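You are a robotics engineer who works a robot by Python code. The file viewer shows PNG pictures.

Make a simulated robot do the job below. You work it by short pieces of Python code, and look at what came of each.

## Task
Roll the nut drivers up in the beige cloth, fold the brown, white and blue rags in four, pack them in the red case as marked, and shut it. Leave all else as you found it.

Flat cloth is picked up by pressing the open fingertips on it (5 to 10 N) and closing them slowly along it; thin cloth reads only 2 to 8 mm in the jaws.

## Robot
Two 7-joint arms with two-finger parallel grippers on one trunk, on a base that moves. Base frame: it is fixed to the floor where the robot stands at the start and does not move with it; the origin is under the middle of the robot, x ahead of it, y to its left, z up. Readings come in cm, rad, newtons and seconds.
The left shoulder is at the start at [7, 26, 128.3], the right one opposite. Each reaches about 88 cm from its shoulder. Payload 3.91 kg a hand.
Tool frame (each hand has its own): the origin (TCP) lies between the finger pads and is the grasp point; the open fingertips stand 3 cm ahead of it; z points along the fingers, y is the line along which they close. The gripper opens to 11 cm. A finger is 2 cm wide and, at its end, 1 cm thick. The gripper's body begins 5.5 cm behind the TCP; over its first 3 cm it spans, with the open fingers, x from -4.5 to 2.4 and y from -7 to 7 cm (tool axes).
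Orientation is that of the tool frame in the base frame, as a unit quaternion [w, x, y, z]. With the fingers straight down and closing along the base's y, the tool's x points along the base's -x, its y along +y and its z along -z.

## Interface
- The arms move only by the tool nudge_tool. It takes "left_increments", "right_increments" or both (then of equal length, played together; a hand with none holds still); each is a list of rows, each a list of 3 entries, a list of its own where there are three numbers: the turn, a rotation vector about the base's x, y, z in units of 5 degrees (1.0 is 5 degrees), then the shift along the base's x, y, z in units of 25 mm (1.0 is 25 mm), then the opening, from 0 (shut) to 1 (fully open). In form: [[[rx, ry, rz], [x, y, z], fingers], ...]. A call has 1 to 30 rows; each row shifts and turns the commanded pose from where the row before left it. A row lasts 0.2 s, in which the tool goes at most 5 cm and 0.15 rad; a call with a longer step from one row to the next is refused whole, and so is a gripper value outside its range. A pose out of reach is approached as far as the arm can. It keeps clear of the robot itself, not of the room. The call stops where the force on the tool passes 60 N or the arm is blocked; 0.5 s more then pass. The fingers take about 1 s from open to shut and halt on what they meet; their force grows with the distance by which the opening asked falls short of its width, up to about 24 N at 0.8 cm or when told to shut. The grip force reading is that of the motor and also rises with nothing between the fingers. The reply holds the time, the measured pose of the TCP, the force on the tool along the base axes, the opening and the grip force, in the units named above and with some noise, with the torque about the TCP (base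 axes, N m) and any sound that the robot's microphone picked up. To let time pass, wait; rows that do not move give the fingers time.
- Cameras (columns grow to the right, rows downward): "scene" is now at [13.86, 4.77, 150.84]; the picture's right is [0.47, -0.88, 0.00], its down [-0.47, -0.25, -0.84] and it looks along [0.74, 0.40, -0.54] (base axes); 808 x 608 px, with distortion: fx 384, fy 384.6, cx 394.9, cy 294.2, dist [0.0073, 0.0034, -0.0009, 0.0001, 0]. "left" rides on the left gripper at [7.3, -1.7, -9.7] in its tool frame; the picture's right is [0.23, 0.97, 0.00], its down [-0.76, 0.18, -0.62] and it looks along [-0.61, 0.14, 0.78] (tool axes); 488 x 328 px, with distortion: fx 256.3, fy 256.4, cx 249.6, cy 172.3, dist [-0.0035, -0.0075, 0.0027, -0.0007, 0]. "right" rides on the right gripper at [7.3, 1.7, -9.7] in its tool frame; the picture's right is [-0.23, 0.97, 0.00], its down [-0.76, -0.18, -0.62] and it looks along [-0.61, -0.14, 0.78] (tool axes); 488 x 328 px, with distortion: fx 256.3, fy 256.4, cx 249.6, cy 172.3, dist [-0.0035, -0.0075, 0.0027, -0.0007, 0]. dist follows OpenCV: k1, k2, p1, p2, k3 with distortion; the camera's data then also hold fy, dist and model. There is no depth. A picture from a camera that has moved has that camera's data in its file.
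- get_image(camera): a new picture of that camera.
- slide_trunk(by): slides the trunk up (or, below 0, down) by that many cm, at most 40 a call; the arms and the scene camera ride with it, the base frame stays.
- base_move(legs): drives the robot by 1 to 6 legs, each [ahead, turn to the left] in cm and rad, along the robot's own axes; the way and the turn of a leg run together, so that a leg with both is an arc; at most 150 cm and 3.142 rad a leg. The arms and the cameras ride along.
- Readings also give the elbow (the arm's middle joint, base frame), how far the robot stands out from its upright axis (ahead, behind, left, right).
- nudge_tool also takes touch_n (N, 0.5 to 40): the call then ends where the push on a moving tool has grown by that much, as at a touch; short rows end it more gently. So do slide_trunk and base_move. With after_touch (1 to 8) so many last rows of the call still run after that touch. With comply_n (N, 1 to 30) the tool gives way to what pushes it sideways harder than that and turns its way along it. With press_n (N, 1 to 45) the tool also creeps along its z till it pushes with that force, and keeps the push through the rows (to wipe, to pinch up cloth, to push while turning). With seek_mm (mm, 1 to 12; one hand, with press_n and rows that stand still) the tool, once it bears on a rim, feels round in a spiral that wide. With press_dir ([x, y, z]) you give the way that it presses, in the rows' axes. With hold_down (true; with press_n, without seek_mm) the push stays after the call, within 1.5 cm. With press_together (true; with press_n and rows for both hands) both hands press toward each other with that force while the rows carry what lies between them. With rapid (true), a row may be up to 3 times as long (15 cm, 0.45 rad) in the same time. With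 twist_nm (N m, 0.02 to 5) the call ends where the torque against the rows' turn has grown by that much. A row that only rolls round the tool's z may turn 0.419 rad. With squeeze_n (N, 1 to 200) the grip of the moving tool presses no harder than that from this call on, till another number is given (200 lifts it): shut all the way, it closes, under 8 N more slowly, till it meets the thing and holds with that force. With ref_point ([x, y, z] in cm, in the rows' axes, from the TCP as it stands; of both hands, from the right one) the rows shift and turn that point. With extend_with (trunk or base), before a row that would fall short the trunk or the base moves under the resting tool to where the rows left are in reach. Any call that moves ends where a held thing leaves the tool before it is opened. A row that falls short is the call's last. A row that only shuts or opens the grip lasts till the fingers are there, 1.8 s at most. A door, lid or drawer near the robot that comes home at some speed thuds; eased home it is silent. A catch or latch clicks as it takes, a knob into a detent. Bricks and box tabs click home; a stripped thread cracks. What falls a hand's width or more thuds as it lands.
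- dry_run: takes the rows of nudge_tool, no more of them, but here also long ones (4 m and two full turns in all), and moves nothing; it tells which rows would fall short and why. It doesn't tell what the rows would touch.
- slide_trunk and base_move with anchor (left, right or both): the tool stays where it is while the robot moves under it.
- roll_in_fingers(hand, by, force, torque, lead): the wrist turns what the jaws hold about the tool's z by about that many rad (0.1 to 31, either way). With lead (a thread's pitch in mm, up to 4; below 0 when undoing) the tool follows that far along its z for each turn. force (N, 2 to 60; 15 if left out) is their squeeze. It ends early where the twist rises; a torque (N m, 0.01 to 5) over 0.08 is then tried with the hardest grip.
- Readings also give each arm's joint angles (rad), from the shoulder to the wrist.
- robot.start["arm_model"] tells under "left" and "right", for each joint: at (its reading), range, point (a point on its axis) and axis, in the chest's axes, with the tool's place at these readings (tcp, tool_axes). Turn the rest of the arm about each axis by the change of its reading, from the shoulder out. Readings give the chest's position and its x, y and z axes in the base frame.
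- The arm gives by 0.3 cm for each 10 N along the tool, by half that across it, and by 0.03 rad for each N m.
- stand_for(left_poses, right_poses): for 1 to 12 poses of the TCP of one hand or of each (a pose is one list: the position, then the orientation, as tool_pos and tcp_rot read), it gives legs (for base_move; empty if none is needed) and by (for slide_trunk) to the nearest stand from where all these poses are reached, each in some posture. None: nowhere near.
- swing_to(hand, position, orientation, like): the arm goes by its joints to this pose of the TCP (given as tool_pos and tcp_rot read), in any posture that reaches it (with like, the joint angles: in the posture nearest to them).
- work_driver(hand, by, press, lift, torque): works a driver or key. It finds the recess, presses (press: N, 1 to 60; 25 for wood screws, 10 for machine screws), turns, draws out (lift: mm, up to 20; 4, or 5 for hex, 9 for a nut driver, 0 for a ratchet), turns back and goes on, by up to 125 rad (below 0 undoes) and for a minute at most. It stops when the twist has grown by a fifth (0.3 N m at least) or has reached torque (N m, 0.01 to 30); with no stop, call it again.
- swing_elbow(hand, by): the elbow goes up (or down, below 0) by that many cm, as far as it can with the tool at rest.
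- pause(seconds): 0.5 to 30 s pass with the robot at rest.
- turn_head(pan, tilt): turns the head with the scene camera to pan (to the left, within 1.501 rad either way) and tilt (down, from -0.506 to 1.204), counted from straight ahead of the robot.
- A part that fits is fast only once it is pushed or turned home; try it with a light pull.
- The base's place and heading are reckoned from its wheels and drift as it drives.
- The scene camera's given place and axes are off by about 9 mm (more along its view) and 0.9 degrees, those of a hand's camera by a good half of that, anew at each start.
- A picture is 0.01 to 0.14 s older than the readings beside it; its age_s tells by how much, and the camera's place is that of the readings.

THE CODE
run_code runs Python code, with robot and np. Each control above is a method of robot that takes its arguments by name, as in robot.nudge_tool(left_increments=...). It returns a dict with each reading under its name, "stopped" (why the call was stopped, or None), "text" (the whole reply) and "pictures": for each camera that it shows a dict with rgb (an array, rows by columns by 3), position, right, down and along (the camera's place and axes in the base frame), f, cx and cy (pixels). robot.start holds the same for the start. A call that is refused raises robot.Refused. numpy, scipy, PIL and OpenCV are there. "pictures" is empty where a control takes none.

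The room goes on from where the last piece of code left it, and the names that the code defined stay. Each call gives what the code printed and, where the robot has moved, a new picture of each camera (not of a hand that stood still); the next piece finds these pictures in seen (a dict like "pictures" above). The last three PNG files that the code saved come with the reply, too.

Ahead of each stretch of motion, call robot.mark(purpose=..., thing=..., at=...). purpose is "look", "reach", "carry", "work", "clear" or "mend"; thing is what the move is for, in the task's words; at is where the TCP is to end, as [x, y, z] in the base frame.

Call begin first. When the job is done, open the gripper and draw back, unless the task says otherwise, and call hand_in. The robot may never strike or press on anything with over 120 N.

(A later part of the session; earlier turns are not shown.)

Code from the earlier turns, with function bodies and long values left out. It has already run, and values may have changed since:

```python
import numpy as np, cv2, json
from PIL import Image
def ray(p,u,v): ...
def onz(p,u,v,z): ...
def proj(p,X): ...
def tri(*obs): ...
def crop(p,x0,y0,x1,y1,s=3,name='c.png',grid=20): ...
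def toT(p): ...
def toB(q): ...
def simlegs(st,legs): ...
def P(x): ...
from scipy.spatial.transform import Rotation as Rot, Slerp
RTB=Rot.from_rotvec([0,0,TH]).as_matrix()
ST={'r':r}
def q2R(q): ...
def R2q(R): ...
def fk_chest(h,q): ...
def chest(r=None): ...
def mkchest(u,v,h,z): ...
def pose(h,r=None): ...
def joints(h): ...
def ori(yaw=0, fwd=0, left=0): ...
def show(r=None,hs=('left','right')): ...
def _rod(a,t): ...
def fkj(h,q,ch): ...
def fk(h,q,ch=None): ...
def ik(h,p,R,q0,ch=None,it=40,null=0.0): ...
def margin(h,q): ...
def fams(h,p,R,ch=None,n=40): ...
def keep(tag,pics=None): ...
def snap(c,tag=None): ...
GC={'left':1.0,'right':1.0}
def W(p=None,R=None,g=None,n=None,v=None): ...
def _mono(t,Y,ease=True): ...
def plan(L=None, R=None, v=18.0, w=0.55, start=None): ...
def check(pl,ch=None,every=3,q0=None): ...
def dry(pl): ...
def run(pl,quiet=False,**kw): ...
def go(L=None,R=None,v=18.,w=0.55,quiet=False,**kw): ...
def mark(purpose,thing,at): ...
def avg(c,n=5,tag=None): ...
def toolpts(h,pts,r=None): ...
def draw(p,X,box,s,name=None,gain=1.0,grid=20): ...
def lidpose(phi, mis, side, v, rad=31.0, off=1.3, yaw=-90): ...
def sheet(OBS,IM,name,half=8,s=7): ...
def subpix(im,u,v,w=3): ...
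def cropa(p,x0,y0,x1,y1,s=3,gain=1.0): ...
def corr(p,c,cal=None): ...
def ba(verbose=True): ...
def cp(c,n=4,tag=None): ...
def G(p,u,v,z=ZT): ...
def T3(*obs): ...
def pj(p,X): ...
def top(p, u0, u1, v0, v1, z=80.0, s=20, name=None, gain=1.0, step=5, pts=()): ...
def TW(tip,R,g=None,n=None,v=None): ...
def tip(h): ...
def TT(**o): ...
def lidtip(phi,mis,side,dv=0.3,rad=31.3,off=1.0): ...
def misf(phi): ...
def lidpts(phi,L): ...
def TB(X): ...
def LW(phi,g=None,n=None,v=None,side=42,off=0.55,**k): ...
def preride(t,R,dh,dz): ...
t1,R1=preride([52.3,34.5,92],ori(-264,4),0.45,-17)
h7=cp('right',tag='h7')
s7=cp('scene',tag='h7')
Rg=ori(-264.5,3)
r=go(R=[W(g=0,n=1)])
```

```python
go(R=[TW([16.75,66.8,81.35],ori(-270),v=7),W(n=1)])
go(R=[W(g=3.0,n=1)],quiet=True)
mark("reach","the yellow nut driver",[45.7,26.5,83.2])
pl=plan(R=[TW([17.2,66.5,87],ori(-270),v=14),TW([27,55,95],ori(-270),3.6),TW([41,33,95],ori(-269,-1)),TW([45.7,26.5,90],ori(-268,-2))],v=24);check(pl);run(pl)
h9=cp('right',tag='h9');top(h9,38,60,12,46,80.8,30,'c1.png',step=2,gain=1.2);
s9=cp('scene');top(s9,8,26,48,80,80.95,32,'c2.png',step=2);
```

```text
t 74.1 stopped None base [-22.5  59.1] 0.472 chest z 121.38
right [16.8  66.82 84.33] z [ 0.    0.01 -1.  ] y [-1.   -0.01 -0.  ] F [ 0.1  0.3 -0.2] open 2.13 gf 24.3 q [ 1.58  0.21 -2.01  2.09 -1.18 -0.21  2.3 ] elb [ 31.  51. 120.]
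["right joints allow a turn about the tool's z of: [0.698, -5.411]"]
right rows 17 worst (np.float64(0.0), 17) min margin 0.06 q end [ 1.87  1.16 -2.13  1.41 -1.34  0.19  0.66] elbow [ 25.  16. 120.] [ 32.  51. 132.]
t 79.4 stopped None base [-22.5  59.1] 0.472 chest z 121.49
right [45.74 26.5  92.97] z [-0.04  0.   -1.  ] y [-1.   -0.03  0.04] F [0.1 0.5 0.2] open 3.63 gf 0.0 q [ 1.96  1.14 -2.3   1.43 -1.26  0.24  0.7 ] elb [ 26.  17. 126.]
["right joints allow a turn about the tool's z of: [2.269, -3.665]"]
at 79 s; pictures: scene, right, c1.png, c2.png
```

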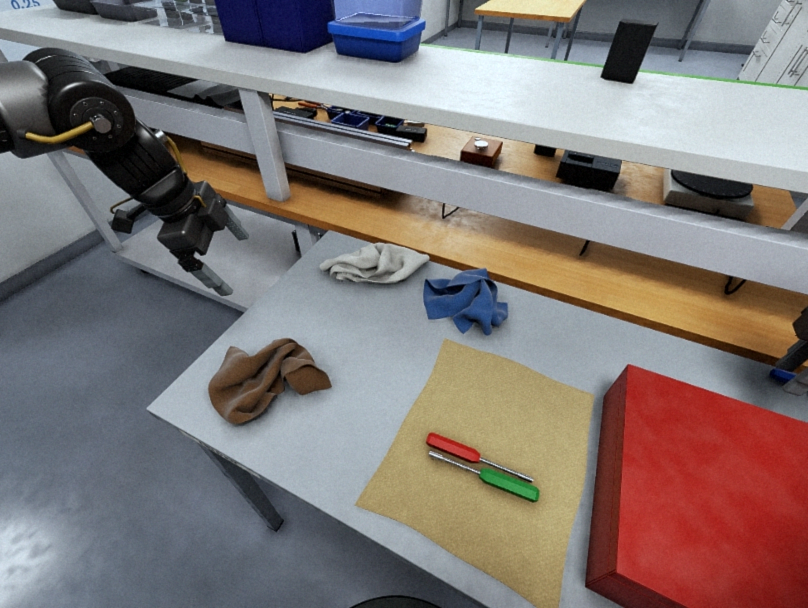

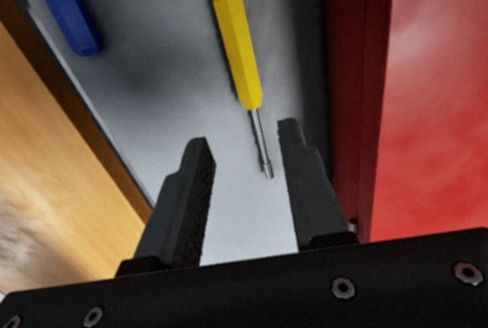

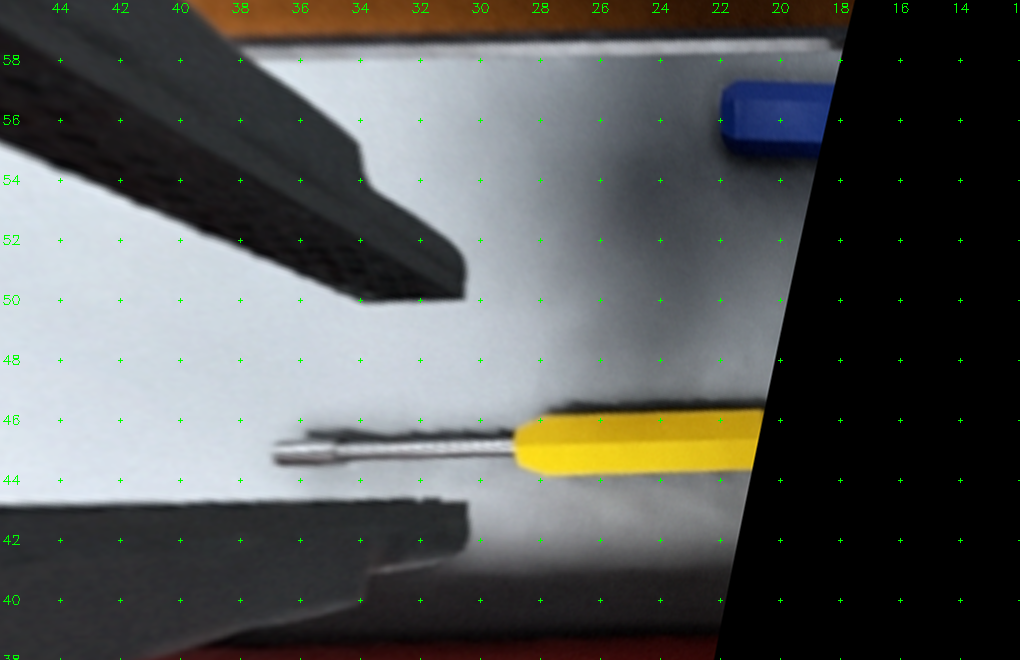

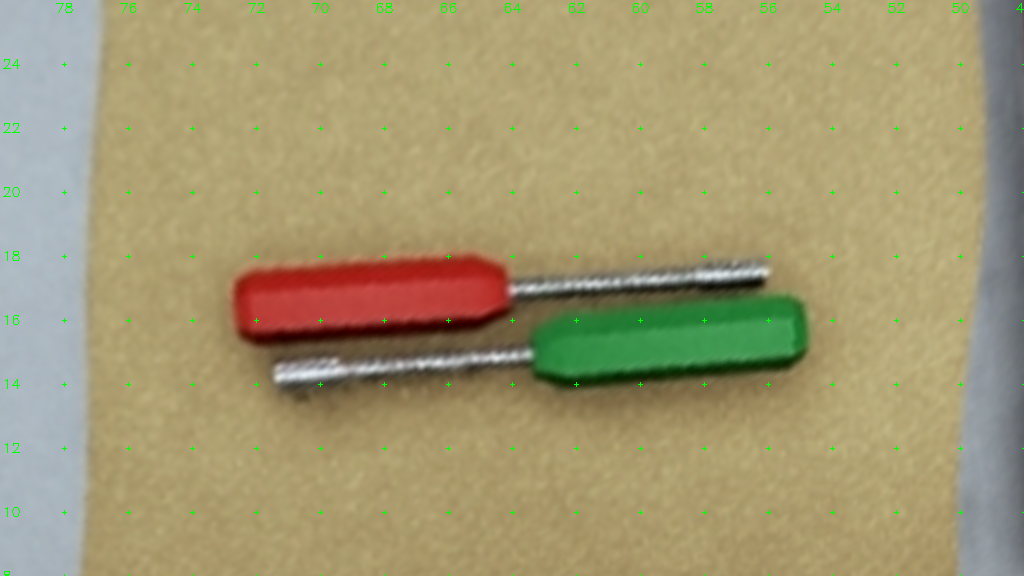

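```python
Rg=ori(-268.5,-3)
go(R=[TW([45.4,26.4,84],Rg,3.6,v=12),TW([45.25,26.4,80.22],Rg,3.6,v=7),W(n=1)])
r=go(R=[W(g=0,n=1)])
if 1.6<r['right_opening']<2.6:
    mark("carry","the yellow nut driver",[18.9,61,84.6])
    pl=plan(R=[TW([45.6,27,89],ori(-268.5,-3)),TW([41,37,94.5],ori(-268,-2)),TW([24,57.5,93],ori(-266.5,-1)),TW([19.0,60.9,85],ori(-266.5,-1),v=14)],v=22);check(pl);run(pl)
    h10=cp('right',tag='h10');top(h10,8,26,48,80,80.95,32,'c1.png',step=2,gain=1.2);
```

```text
t 81.0 stopped None base [-22.5  59.1] 0.472 chest z 121.44
right [45.49 26.41 83.18] z [-0.05  0.   -1.  ] y [-1.   -0.03  0.05] F [0.2 0.5 0.1] open 3.63 gf 0.1 q [ 1.62  1.11 -2.15  1.31 -1.09  0.19  0.67] elb [ 28.  18. 121.]
["right joints allow a turn about the tool's z of: [2.443, -3.665]"]
t 81.8 stopped None base [-22.5  59.1] 0.472 chest z 121.44
right [45.51 26.41 83.25] z [-0.05  0.   -1.  ] y [-1.   -0.03  0.05] F [0.  0.5 0.1] open 2.13 gf 23.9 q [ 1.62  1.11 -2.15  1.31 -1.09  0.19  0.67] elb [ 28.  18. 121.]
["right joints allow a turn about the tool's z of: [2.443, -3.665]"]
right rows 16 worst (np.float64(0.0), 16) min margin 0.05 q end [ 1.69  0.38 -2.04  2.24 -1.15 -0.16  2.2 ] elbow [ 26.  17. 120.] [ 33.  44. 131.]
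t 86.2 stopped None base [-22.5  59.1] 0.472 chest z 121.84
right [18.99 60.89 88.07] z [-0.02 -0.   -1.  ] y [-1.   -0.06  0.02] F [-0.1  0.5 -0.3] open 2.13 gf 23.8 q [ 1.67  0.39 -2.04  2.24 -1.16 -0.17  2.2 ] elb [ 33.  44. 124.]
["right joints allow a turn about the tool's z of: [0.698, -5.236]"]
at 86 s; pictures: scene, right, c1.png
```

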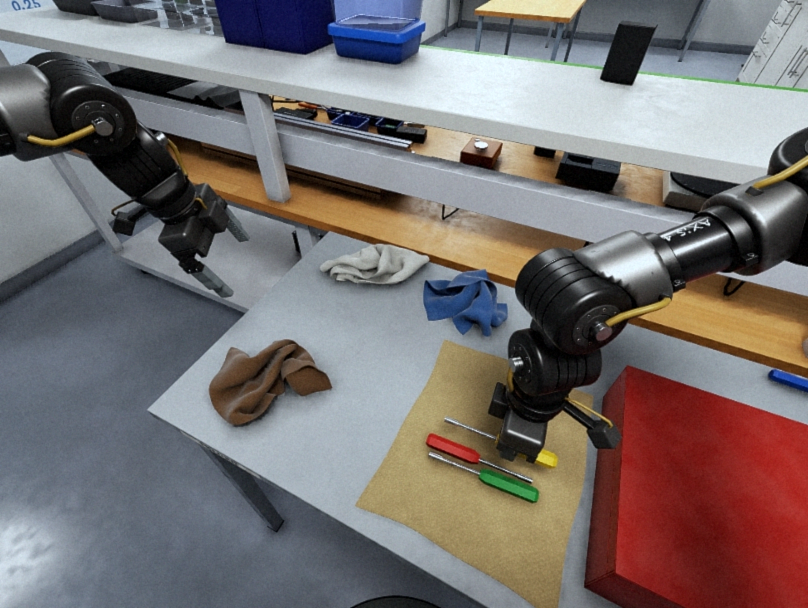

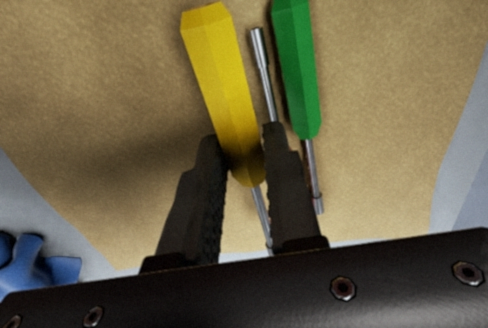

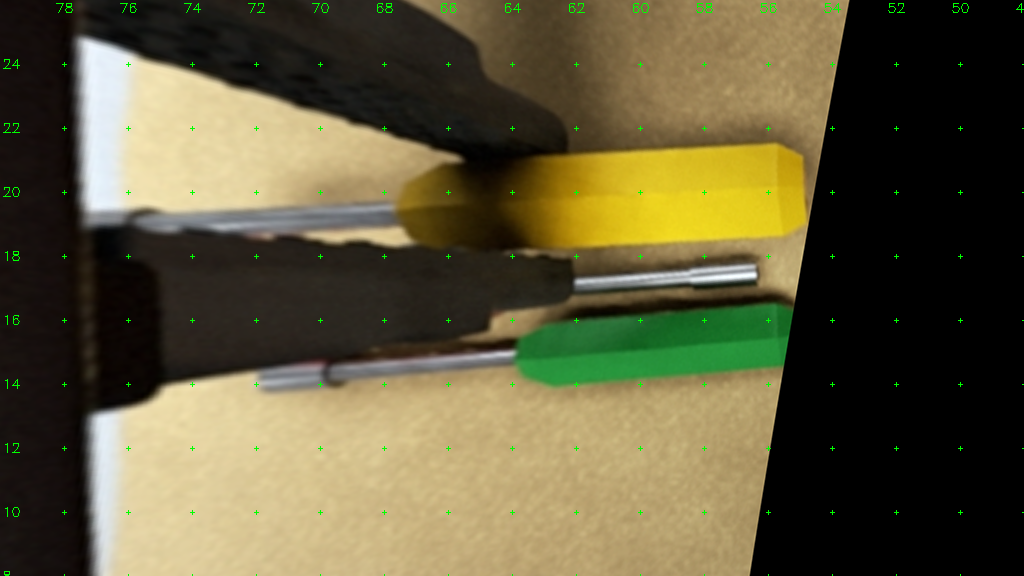

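```python
go(R=[TW([18.87,60.9,81.55],ori(-266.5,-1),v=7),W(n=1)])
go(R=[W(g=2.9,n=1)],quiet=True)
mark("reach","the blue nut driver",[55.8,16,83.2])
pl=plan(R=[TW([19.2,60.7,87.5],ori(-266.5,-1),v=14),TW([28,50,95],ori(-269),3.6),TW([48,24,94.5],ori(-271,3,-5)),TW([55.2,15.5,88],ori(-271.5,4,-8))],v=24);check(pl);dry(pl);run(pl)
h11=cp('right',tag='h11');top(h11,46,62,2,34,80.8,32,'c1.png',step=2,gain=1.3);
s9=cp('scene');top(s9,8,26,48,80,80.95,32,'c2.png',step=2);
```

```text
t 87.3 stopped None base [-22.5  59.1] 0.472 chest z 121.84
right [18.94 60.93 84.52] z [-0.02 -0.   -1.  ] y [-1.   -0.06  0.02] F [ 0.1  0.3 -0.6] open 2.13 gf 24.1 q [ 1.58  0.38 -2.06  2.18 -1.14 -0.24  2.15] elb [ 33.  45. 121.]
["right joints allow a turn about the tool's z of: [0.873, -5.061]"]
right rows 19 worst (np.float64(0.0), 19) min margin 0.05 q end [ 1.63  0.98 -2.1   0.66 -1.25  0.24  0.23] elbow [ 25.  16. 121.] [ 33.  45. 132.]
DRY(x1): ['every row is in reach']
t 92.7 stopped None base [-22.5  59.1] 0.472 chest z 121.46
right [55.06 15.9  91.  ] z [ 0.06 -0.14 -0.99] y [-1.    0.02 -0.07] F [-0.2 -0.4 -0.2] open 3.43 gf 0.2 q [ 1.69  0.97 -2.26  0.71 -1.19  0.34  0.3 ] elb [ 30.  23. 122.]
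["right joints allow a turn about the tool's z of: [3.142, -3.491]"]
at 93 s; pictures: scene, right, c1.png, c2.png
```

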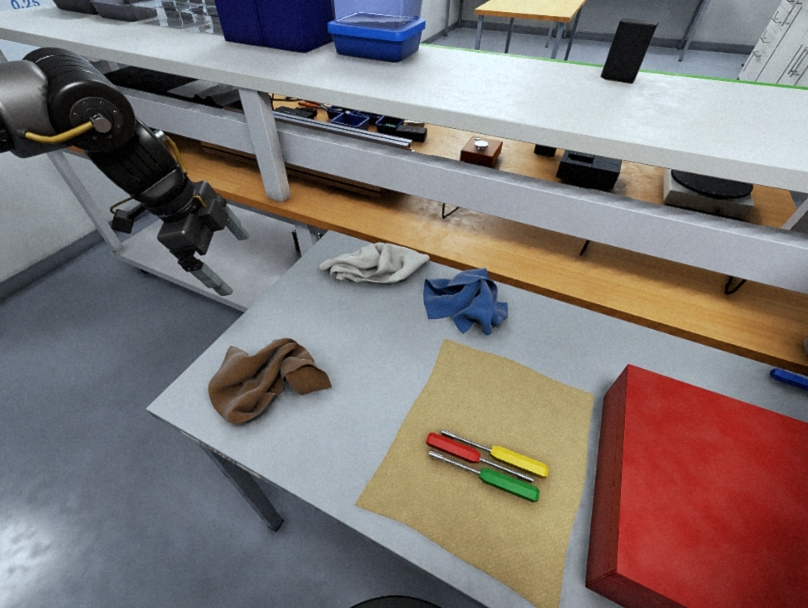

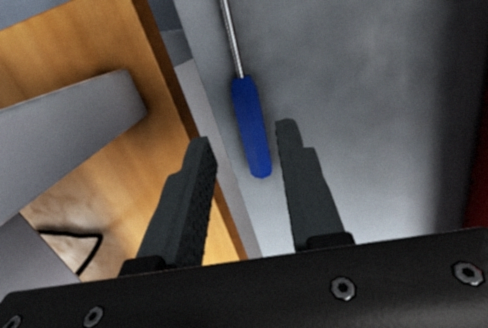

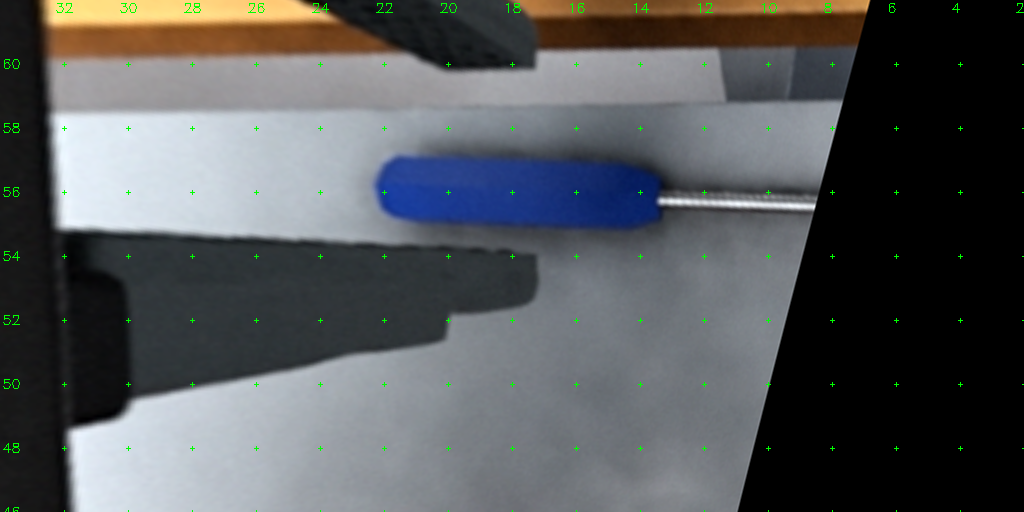

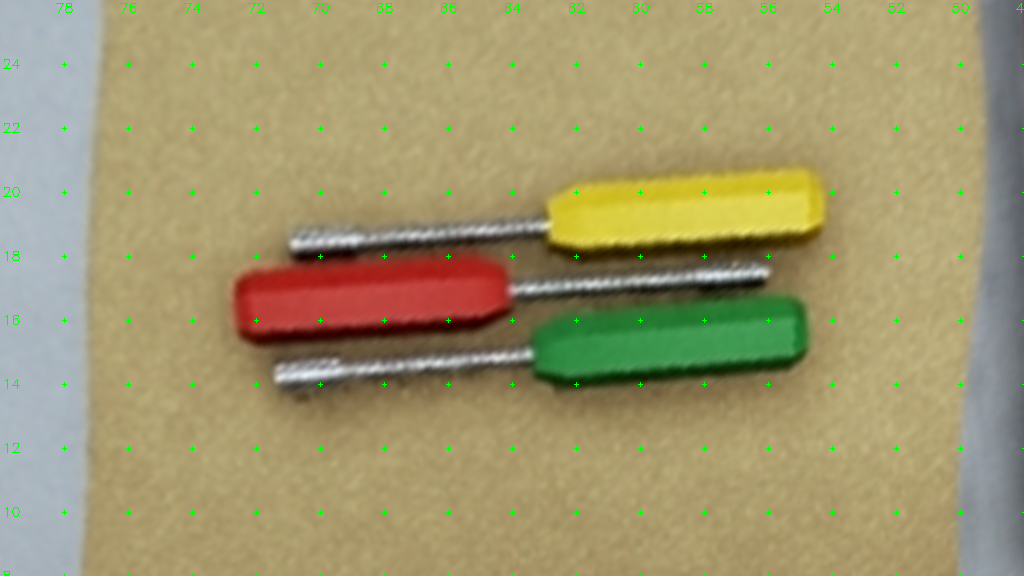

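```python
Rg=ori(-272,4,-8)
go(R=[TW([55.7,16.3,83.5],Rg,3.5,v=12),TW([55.92,16.0,80.3],Rg,3.5,v=7),W(n=1)])
r=go(R=[W(g=0,n=1)])
if 1.6<r['right_opening']<2.6:
    mark("carry","the blue nut driver",[20.3,67,84.6])
    Rp=Rot.from_rotvec([0,0,np.radians(5)]).as_matrix()@Rot.from_rotvec([0,np.radians(3),0]).as_matrix()@Rg
    pl=plan(R=[TW([55,17.5,88],Rg),TW([48,35,94],ori(-270,3,-8)),TW([28,62,93],Rp),TW([20.6,66.6,85],Rp,v=14),TW([20.35,66.6,81.65],Rp,v=7),W(n=1)],v=22);check(pl);run(pl)
```

```text
t 94.1 stopped None base [-22.5  59.1] 0.472 chest z 121.5
right [55.71 16.5  83.29] z [ 0.07 -0.13 -0.99] y [-1.    0.03 -0.08] F [-0.2 -1.3  1.9] open 3.43 gf 0.1 q [ 1.42  0.86 -2.18  0.48 -1.05  0.42  0.3 ] elb [ 31.  26. 116.]
["right joints allow a turn about the tool's z of: [2.793, -3.491]"]
t 94.9 stopped None base [-22.5  59.1] 0.472 chest z 121.5
right [55.7  16.53 83.26] z [ 0.07 -0.14 -0.99] y [-1.    0.03 -0.08] F [-0.9 -0.5  2. ] open 2.13 gf 23.8 q [ 1.42  0.86 -2.18  0.48 -1.05  0.42  0.31] elb [ 31.  26. 116.]
["right joints allow a turn about the tool's z of: [2.793, -3.491]"]
right rows 24 worst (np.float64(0.0), 24) min margin 0.05 q end [ 1.64  0.13 -2.09  1.92 -1.2  -0.05  2.17] elbow [ 29.  20. 116.] [ 32.  54. 132.]
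t 100.5 stopped None base [-22.5  59.1] 0.472 chest z 121.48
right [20.26 66.87 84.64] z [ 0.03 -0.14 -0.99] y [-1.   -0.05 -0.02] F [-0.1 -0.2 -0.9] open 2.13 gf 24.0 q [ 1.65  0.14 -2.1   1.93 -1.18 -0.04  2.17] elb [ 31.  53. 123.]
["right joints allow a turn about the tool's z of: [0.873, -5.236]"]
at 101 s; pictures: scene, right
```

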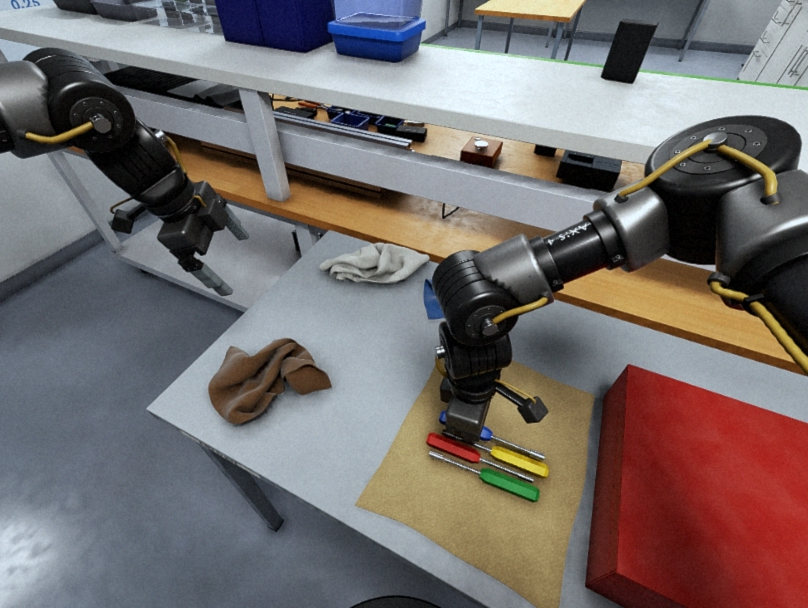

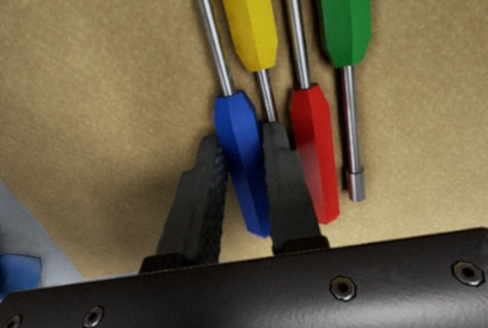

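```python
mark("clear","the blue nut driver",[19,68,98])
go(R=[W(g=2.9,n=1)],quiet=True)
go(R=[TW([20.3,67.3,86],Rp,v=12),TW([15,69,89],ori(-255,0,0),4.4)],quiet=True)
ST['r']=robot.slide_trunk(by=6.5)
mark("reach","the beige cloth's near edge",[5.5,56,84])
ST['r']=robot.base_move(legs=[[0,-0.46]]);show()
s=cp('scene',tag='D');hR=cp('right',tag='D');hL=cp('left',tag='D')
top(s,0,42,44,84,80.1,24,'c1.png',step=2);top(hR,0,42,44,84,80.1,24,'c2.png',step=2);
```

```text
t 105.9 stopped None base [-22.9  58.6] 0.008 chest z 128.0
left [ 40.25  87.72 107.42] z [ 0.17 -0.26 -0.95] y [0.98 0.01 0.17] F [ 0.1 -0.4 -0.1] open 11.0 gf 0.0 q [ 1.8   0.67 -1.84  1.44 -1.16  0.26  0.81] elb [ 15. 106. 134.]
right [15.76 51.68 98.47] z [-0. -0. -1.] y [-0.98  0.19  0.  ] F [0.2 0.4 0.3] open 4.44 gf 0.0 q [ 1.77  0.13 -1.96  2.16 -1.17 -0.02  2.2 ] elb [ 22.  31. 134.]
at 106 s; pictures: scene, right, left, c1.png, c2.png
```

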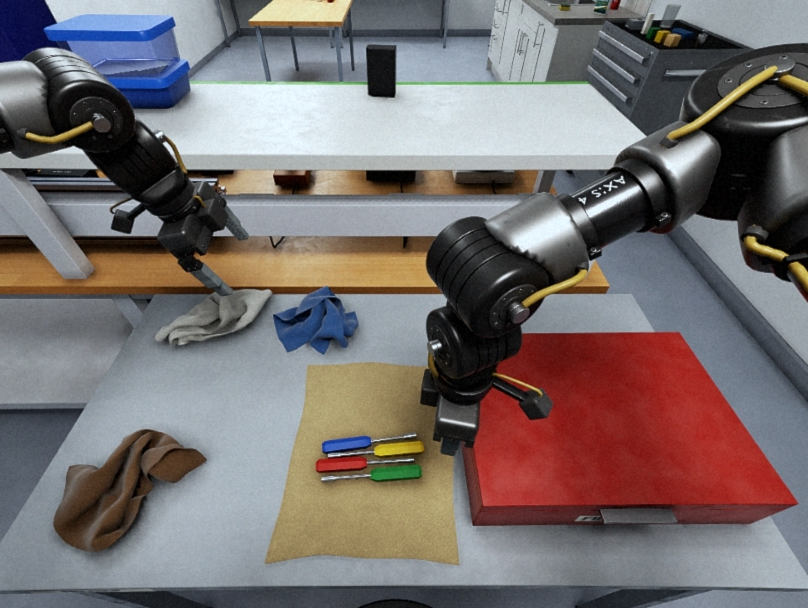

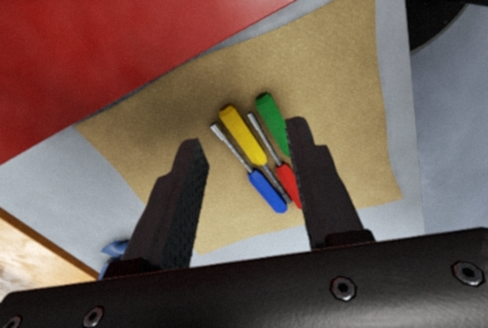

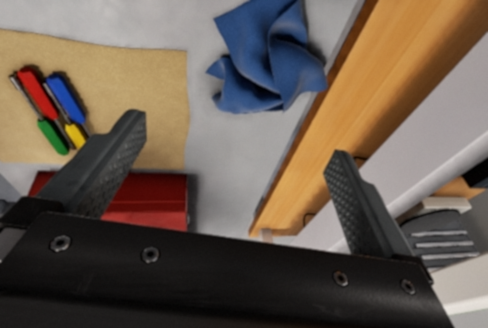

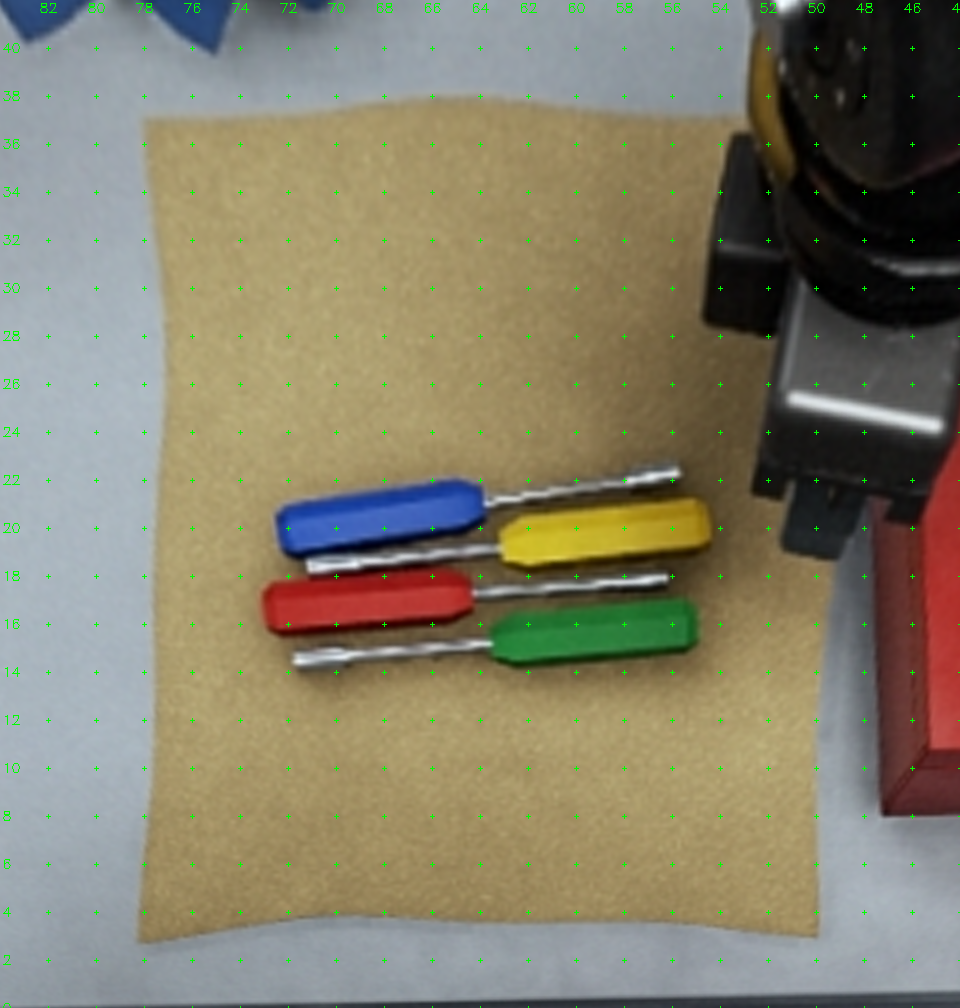

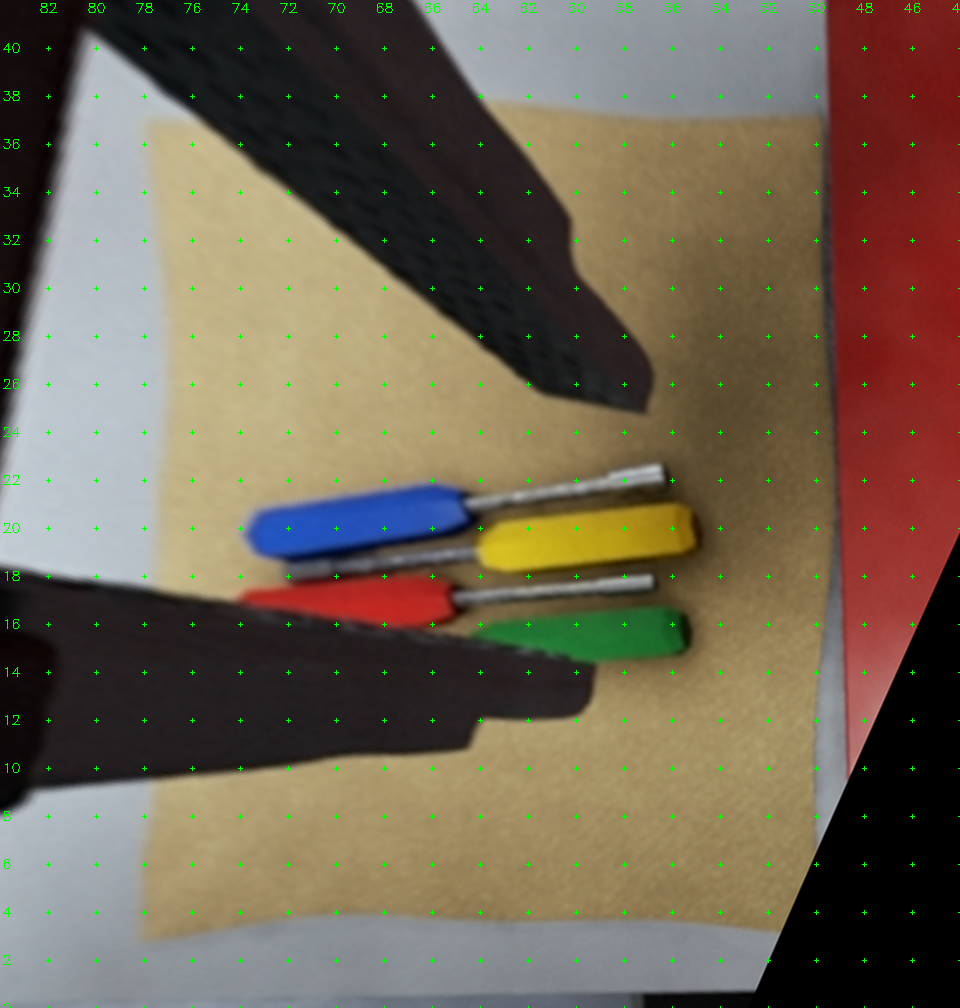

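```python
RL=ori(270);RR=ori(-270)
wl=[TW([22,78,96],ori(270,4,-5),5),TW([6.6,72,86],RL,3.8)]
wr=[TW([11,55,93],ori(-274),4),TW([6.4,56,86],RR,3.8)]
pl=plan(L=wl,R=wr,v=20);check(pl);dry(pl);run(pl)
hR=cp('right',tag='E');hL=cp('left',tag='E')
Image.fromarray(np.vstack([top(hL,-2,16,46,82,80.1,28,step=2),top(hR,-2,16,46,82,80.1,28,step=2)])).save('c1.png')
```

```text
left rows 11 worst (np.float64(0.0), 11) min margin 0.14 q end [ 1.51  0.13 -2.13  2.37 -1.19 -0.44  2.15] elbow [ 15.  88. 124.] [ 22. 107. 134.]
right rows 11 worst (np.float64(0.0), 11) min margin 0.27 q end [ 1.52 -0.13 -2.07  2.17 -1.18 -0.31  2.27] elbow [ 22.  31. 125.] [ 22.  41. 135.]
DRY(x1): ['every row is in reach']
t 108.5 stopped None base [-22.9  58.6] 0.01 chest z 127.88
left [ 6.55 71.93 89.08] z [ 0.  0. -1.] y [ 1.   -0.01  0.  ] F [0.6 0.2 0.4] open 3.74 gf 0.1 q [ 1.51  0.13 -2.12  2.37 -1.21 -0.44  2.16] elb [ 22.  88. 124.]
right [ 6.42 55.96 89.04] z [-0. -0. -1.] y [-1. -0.  0.] F [ 0.4 -0.1  0.1] open 3.85 gf 0.0 q [ 1.53 -0.14 -2.07  2.18 -1.18 -0.3   2.27] elb [ 22.  41. 125.]
["left joints allow a turn about the tool's z of: [5.061, -0.873]", "right joints allow a turn about the tool's z of: [0.698, -5.236]"]
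at 109 s; pictures: scene, right, left, c1.png
```

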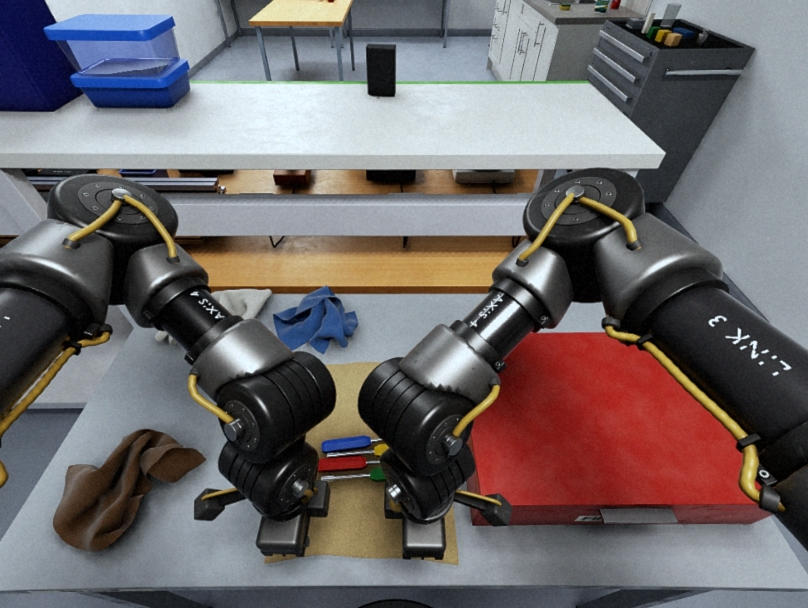

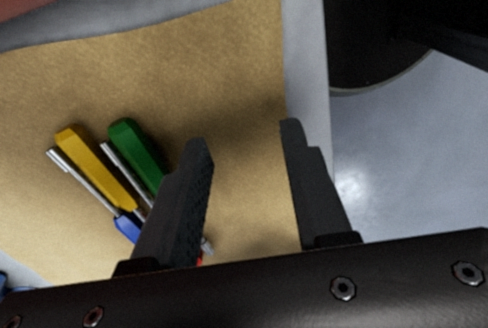

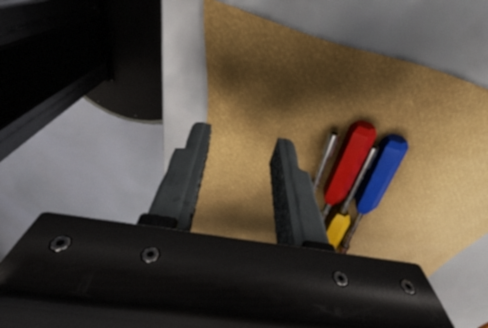

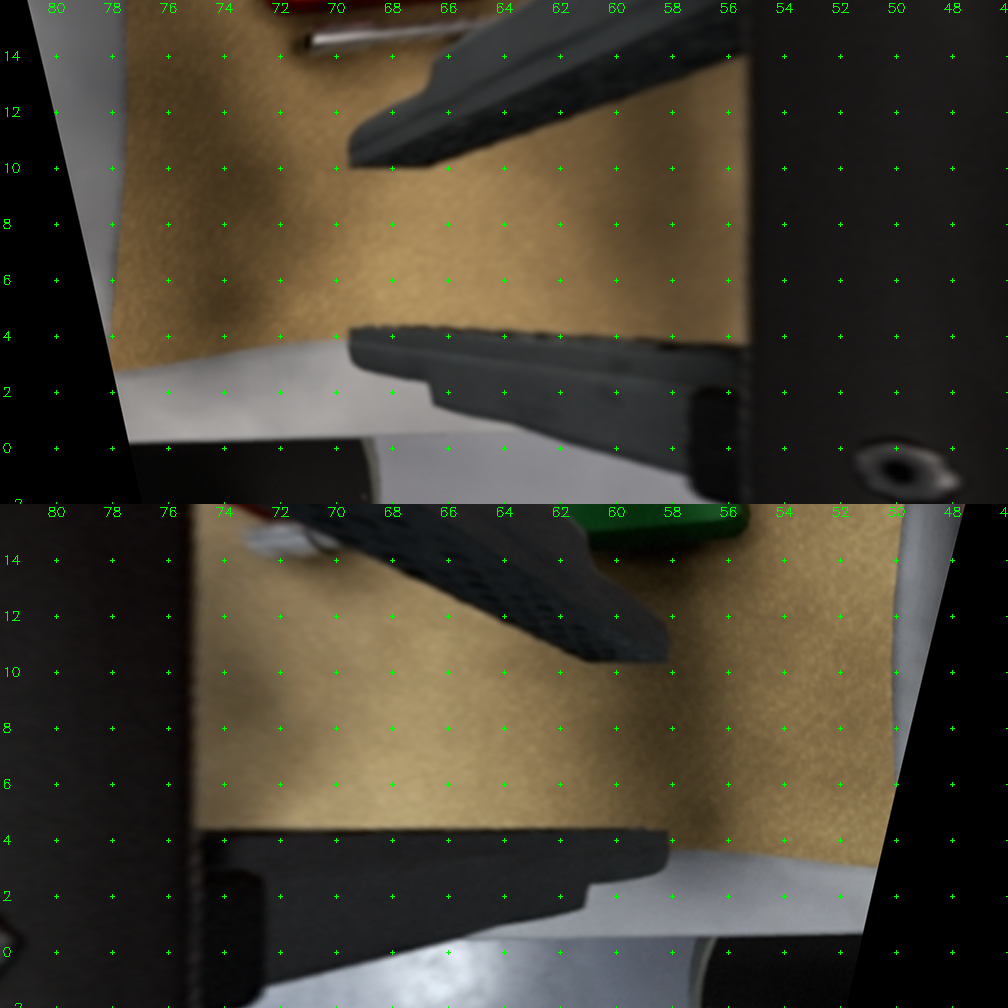

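```python
go(L=[TW([6.25,72,80.45],RL,v=9)],R=[TW([6.15,56,80.45],RR,v=9)])
mark("work","the beige cloth",[8,56,83])
def pinchplan(hs,shift,n=8,hold=2,g1=0.0):
    pl={}
    for h in hs:
        g0=GC[h];d=np.array(shift[h],float)/n
        pl[h]=dict(rows=[[[0,0,0],[0,0,0],g0]]*hold+[[[0,0,0],(RTB@d/2.5).tolist(),float(g0+(g1/11-g0)*(i+1)/n)] for i in range(n)]+[[[0,0,0],[0,0,0],g1/11]]*2)
    return pl
r=run(pinchplan(('left','right'),{'left':[1.6,0,0],'right':[1.6,0,0]}),press_n=7)
```

```text
t 109.9 stopped None base [-22.9  58.6] 0.01 chest z 127.92
left [ 6.32 71.94 83.45] z [ 0.  0. -1.] y [1.   0.01 0.  ] F [ 0.5 -0.   0.2] open 3.74 gf 0.1 q [ 1.36  0.16 -2.17  2.23 -1.18 -0.55  2.02] elb [ 21.  89. 118.]
right [ 6.15 55.91 83.37] z [ 0.  0. -1.] y [-1. -0. -0.] F [0.  0.1 0.4] open 3.85 gf 0.1 q [ 1.4  -0.14 -2.17  2.06 -1.12 -0.41  2.16] elb [ 21.  41. 120.]
["left joints allow a turn about the tool's z of: [5.061, -0.873]", "right joints allow a turn about the tool's z of: [0.873, -5.236]"]
t 112.6 stopped None base [-22.9  58.6] 0.01 chest z 127.92
left [ 7.76 71.95 83.15] z [-0. -0. -1.] y [ 1.  0. -0.] F [-1.3 -0.1  7.1] open 0.86 gf 10.2 q [ 1.37  0.19 -2.15  2.18 -1.15 -0.51  1.93] elb [ 21.  90. 119.]
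right [ 7.62 56.01 83.15] z [-0.  0. -1.] y [-1. -0.  0.] F [-1.2  0.4  5.5] open 0.4 gf 2.6 q [ 1.41 -0.11 -2.16  2.01 -1.1  -0.38  2.08] elb [ 21.  40. 120.]
["left joints allow a turn about the tool's z of: [4.887, -1.047]", "right joints allow a turn about the tool's z of: [0.873, -5.236]"]
at 113 s; pictures: scene, right, left
```

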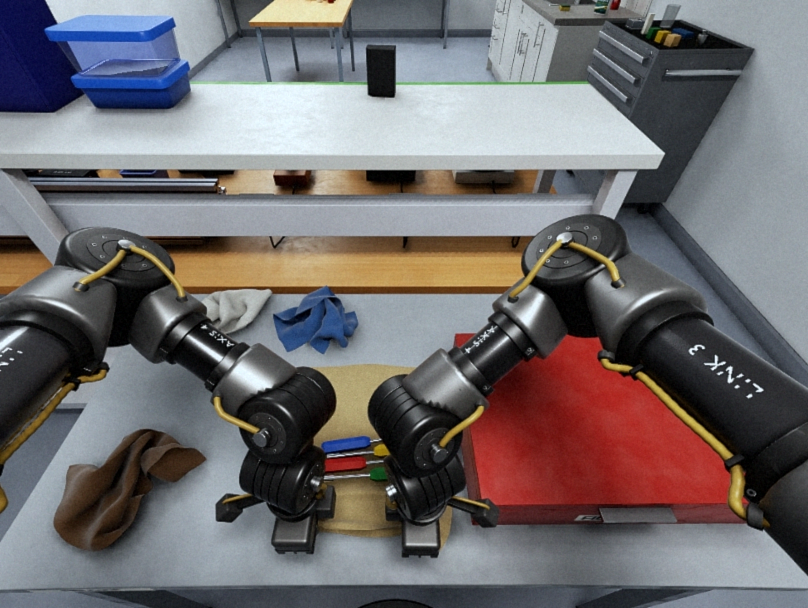

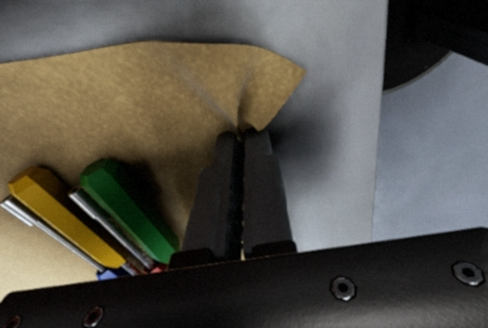

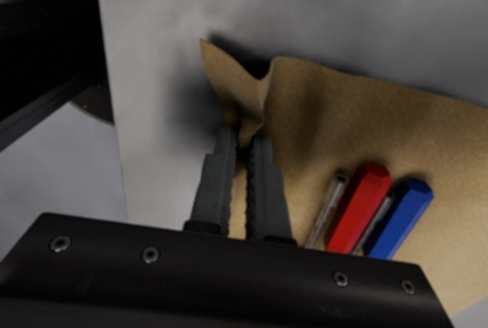

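```python
rr=robot.get_image(camera='left');ST['r']=rr;show()
hR=cp('right',tag='F');hL=cp('left',tag='F');s=cp('scene')
Image.fromarray(np.hstack([draw(hL,[],(170,20,330,260),4,gain=1.8),draw(hR,[],(160,20,320,260),4,gain=1.8)])).save('c1.png')
draw(s,[],(240,400,480,590),5,'c2.png',1.4);
```

```text
Traceback (most recent call last):
  File "code54", line 2, in <module>
    rr=robot.get_image(camera='left');ST['r']=rr;show()
                                                 ~~~~^^
  File "code11", line 39, in show
    print('t',r['time'],'stopped',r['stopped'],'base',toT(r['robot x, y, heading'][:2]).round(1),round(r['robot x, y, heading'][2]-TH,3),'chest z',r['chest position'][2])
              ~^^^^^^^^
KeyError: 'time'
at 113 s; pictures: none, as the robot has not moved
```

```python
ST['r']=r
hR=cp('right',tag='F');hL=cp('left',tag='F');s=cp('scene')
Image.fromarray(np.hstack([draw(hL,[],(170,20,330,260),4,gain=1.8),draw(hR,[],(160,20,320,260),4,gain=1.8)])).save('c1.png')
draw(s,[],(240,400,480,590),5,'c2.png',1.4);
```

```text
at 113 s; pictures: c1.png, c2.png
```

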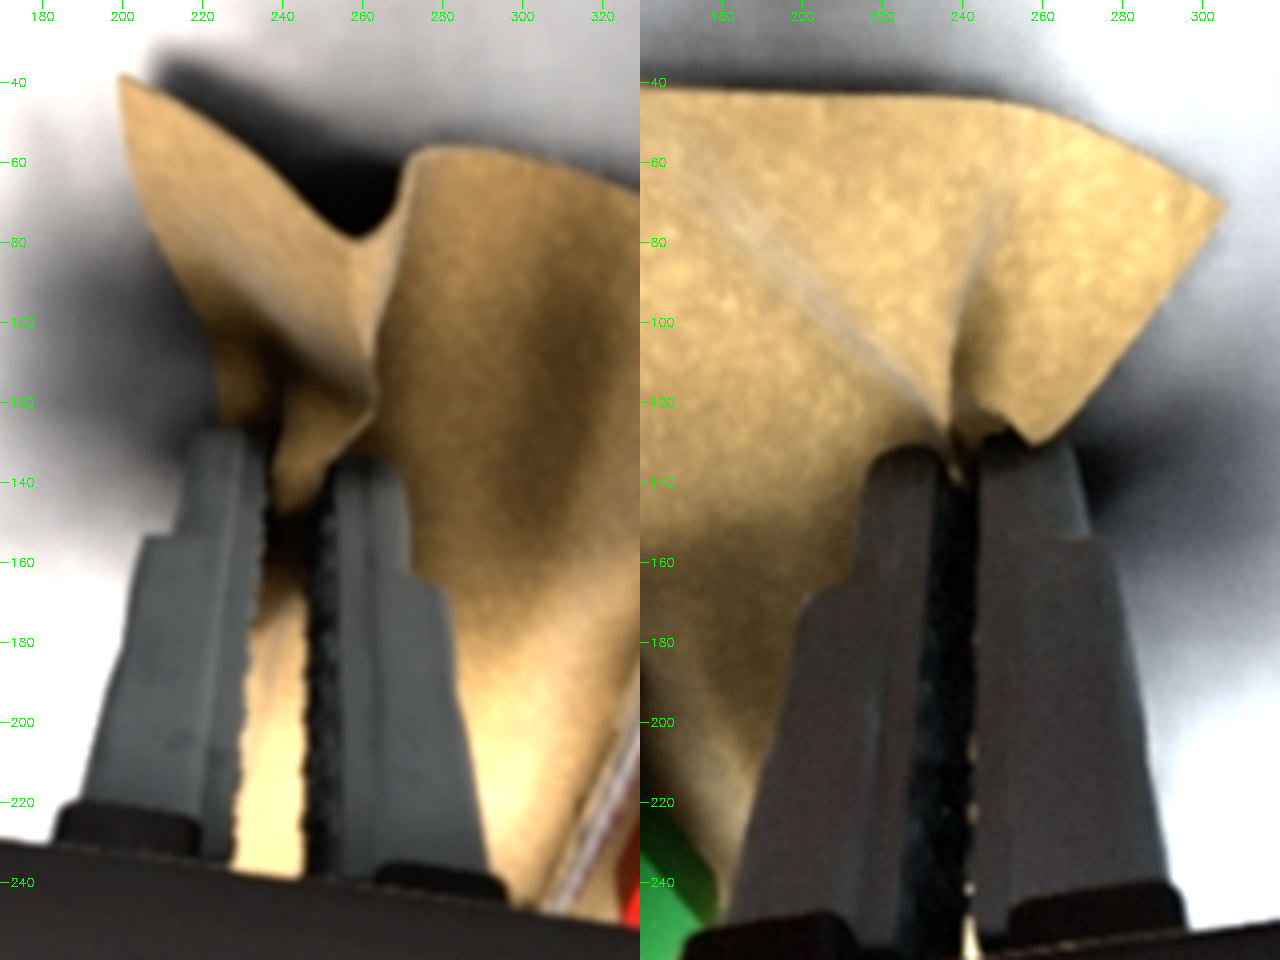

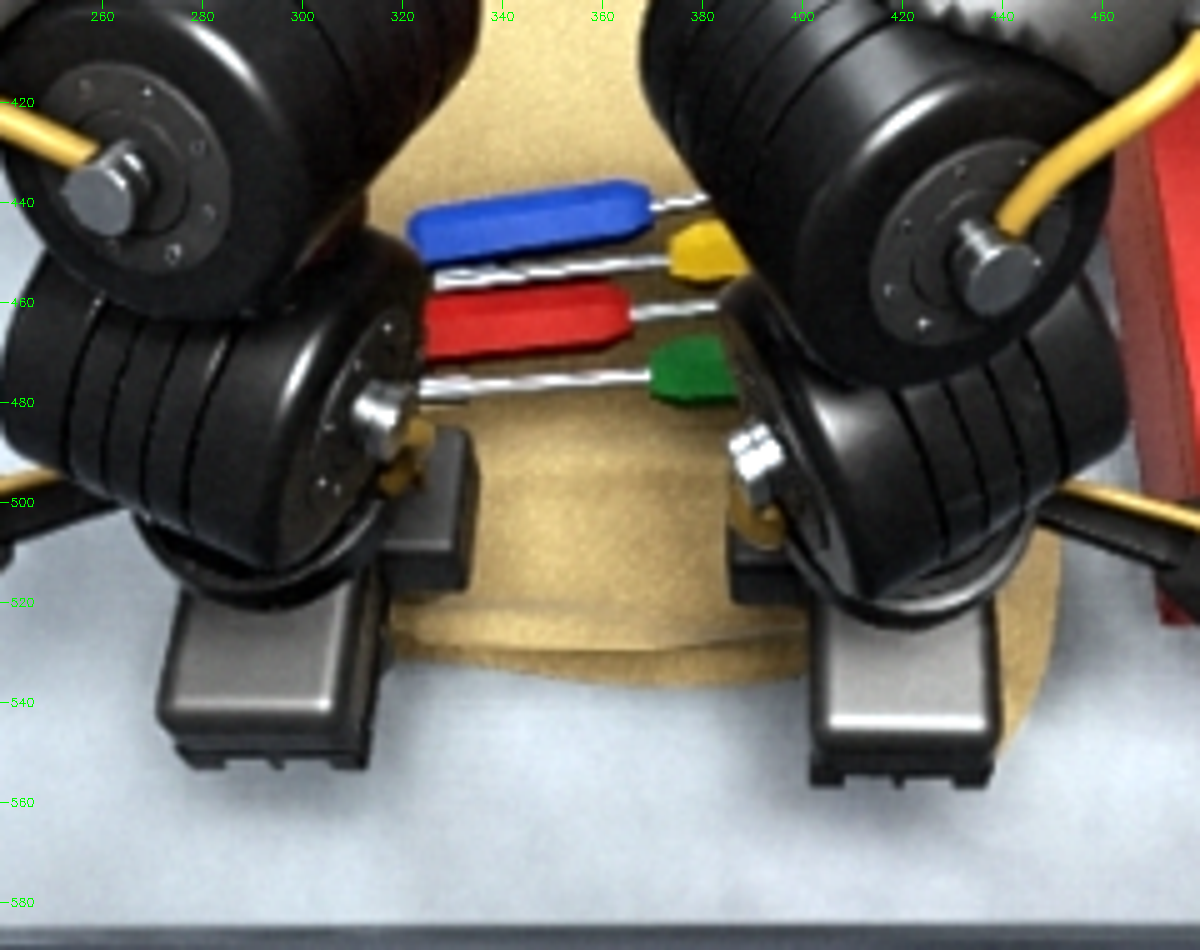

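```python
def two(u,z,fwd=0,g=None,n=None,v=None,vl=72,vr=56,du=0.0):
    return TW([u-du,vl,z],ori(270,fwd),g,n,v),TW([u+du,vr,z],ori(-270,fwd),g,n,v)
def go2(ws,**k): return go(L=[w[0] for w in ws],R=[w[1] for w in ws],**k)
mark("work","the beige cloth",[20.5,56,86])
go2([two(8.2,82,0,n=2),two(10,84.6,-3,n=2),two(13.5,86.2,-10,n=3)],v=10)
hR=cp('right',tag='F');hL=cp('left',tag='F');s=cp('scene')
Image.fromarray(np.hstack([draw(hL,[],(150,0,350,240),3,gain=1.6),draw(hR,[],(140,0,340,240),3,gain=1.6)])).save('c1.png')
draw(s,[],(240,380,480,570),5,'c2.png',1.4);
```

```text
t 114.5 stopped None base [-22.9  58.6] 0.01 chest z 127.92
left [14.09 72.02 88.98] z [-0.17 -0.   -0.99] y [ 0.99  0.   -0.17] F [ 0.6 -0.4  0.2] open 0.86 gf 10.2 q [ 1.52  0.29 -2.02  2.04 -1.14 -0.08  1.7 ] elb [ 21.  93. 125.]
right [14.11 55.95 88.98] z [-0.17  0.   -0.99] y [-0.99  0.    0.17] F [ 0.   0.9 -0.4] open 0.22 gf 23.7 q [ 1.54  0.02 -2.03  1.88 -1.09  0.    1.84] elb [ 23.  35. 126.]
["left joints allow a turn about the tool's z of: [4.712, -1.222]", "right joints allow a turn about the tool's z of: [1.222, -4.887]"]
at 115 s; pictures: scene, right, left, c1.png, c2.png
```

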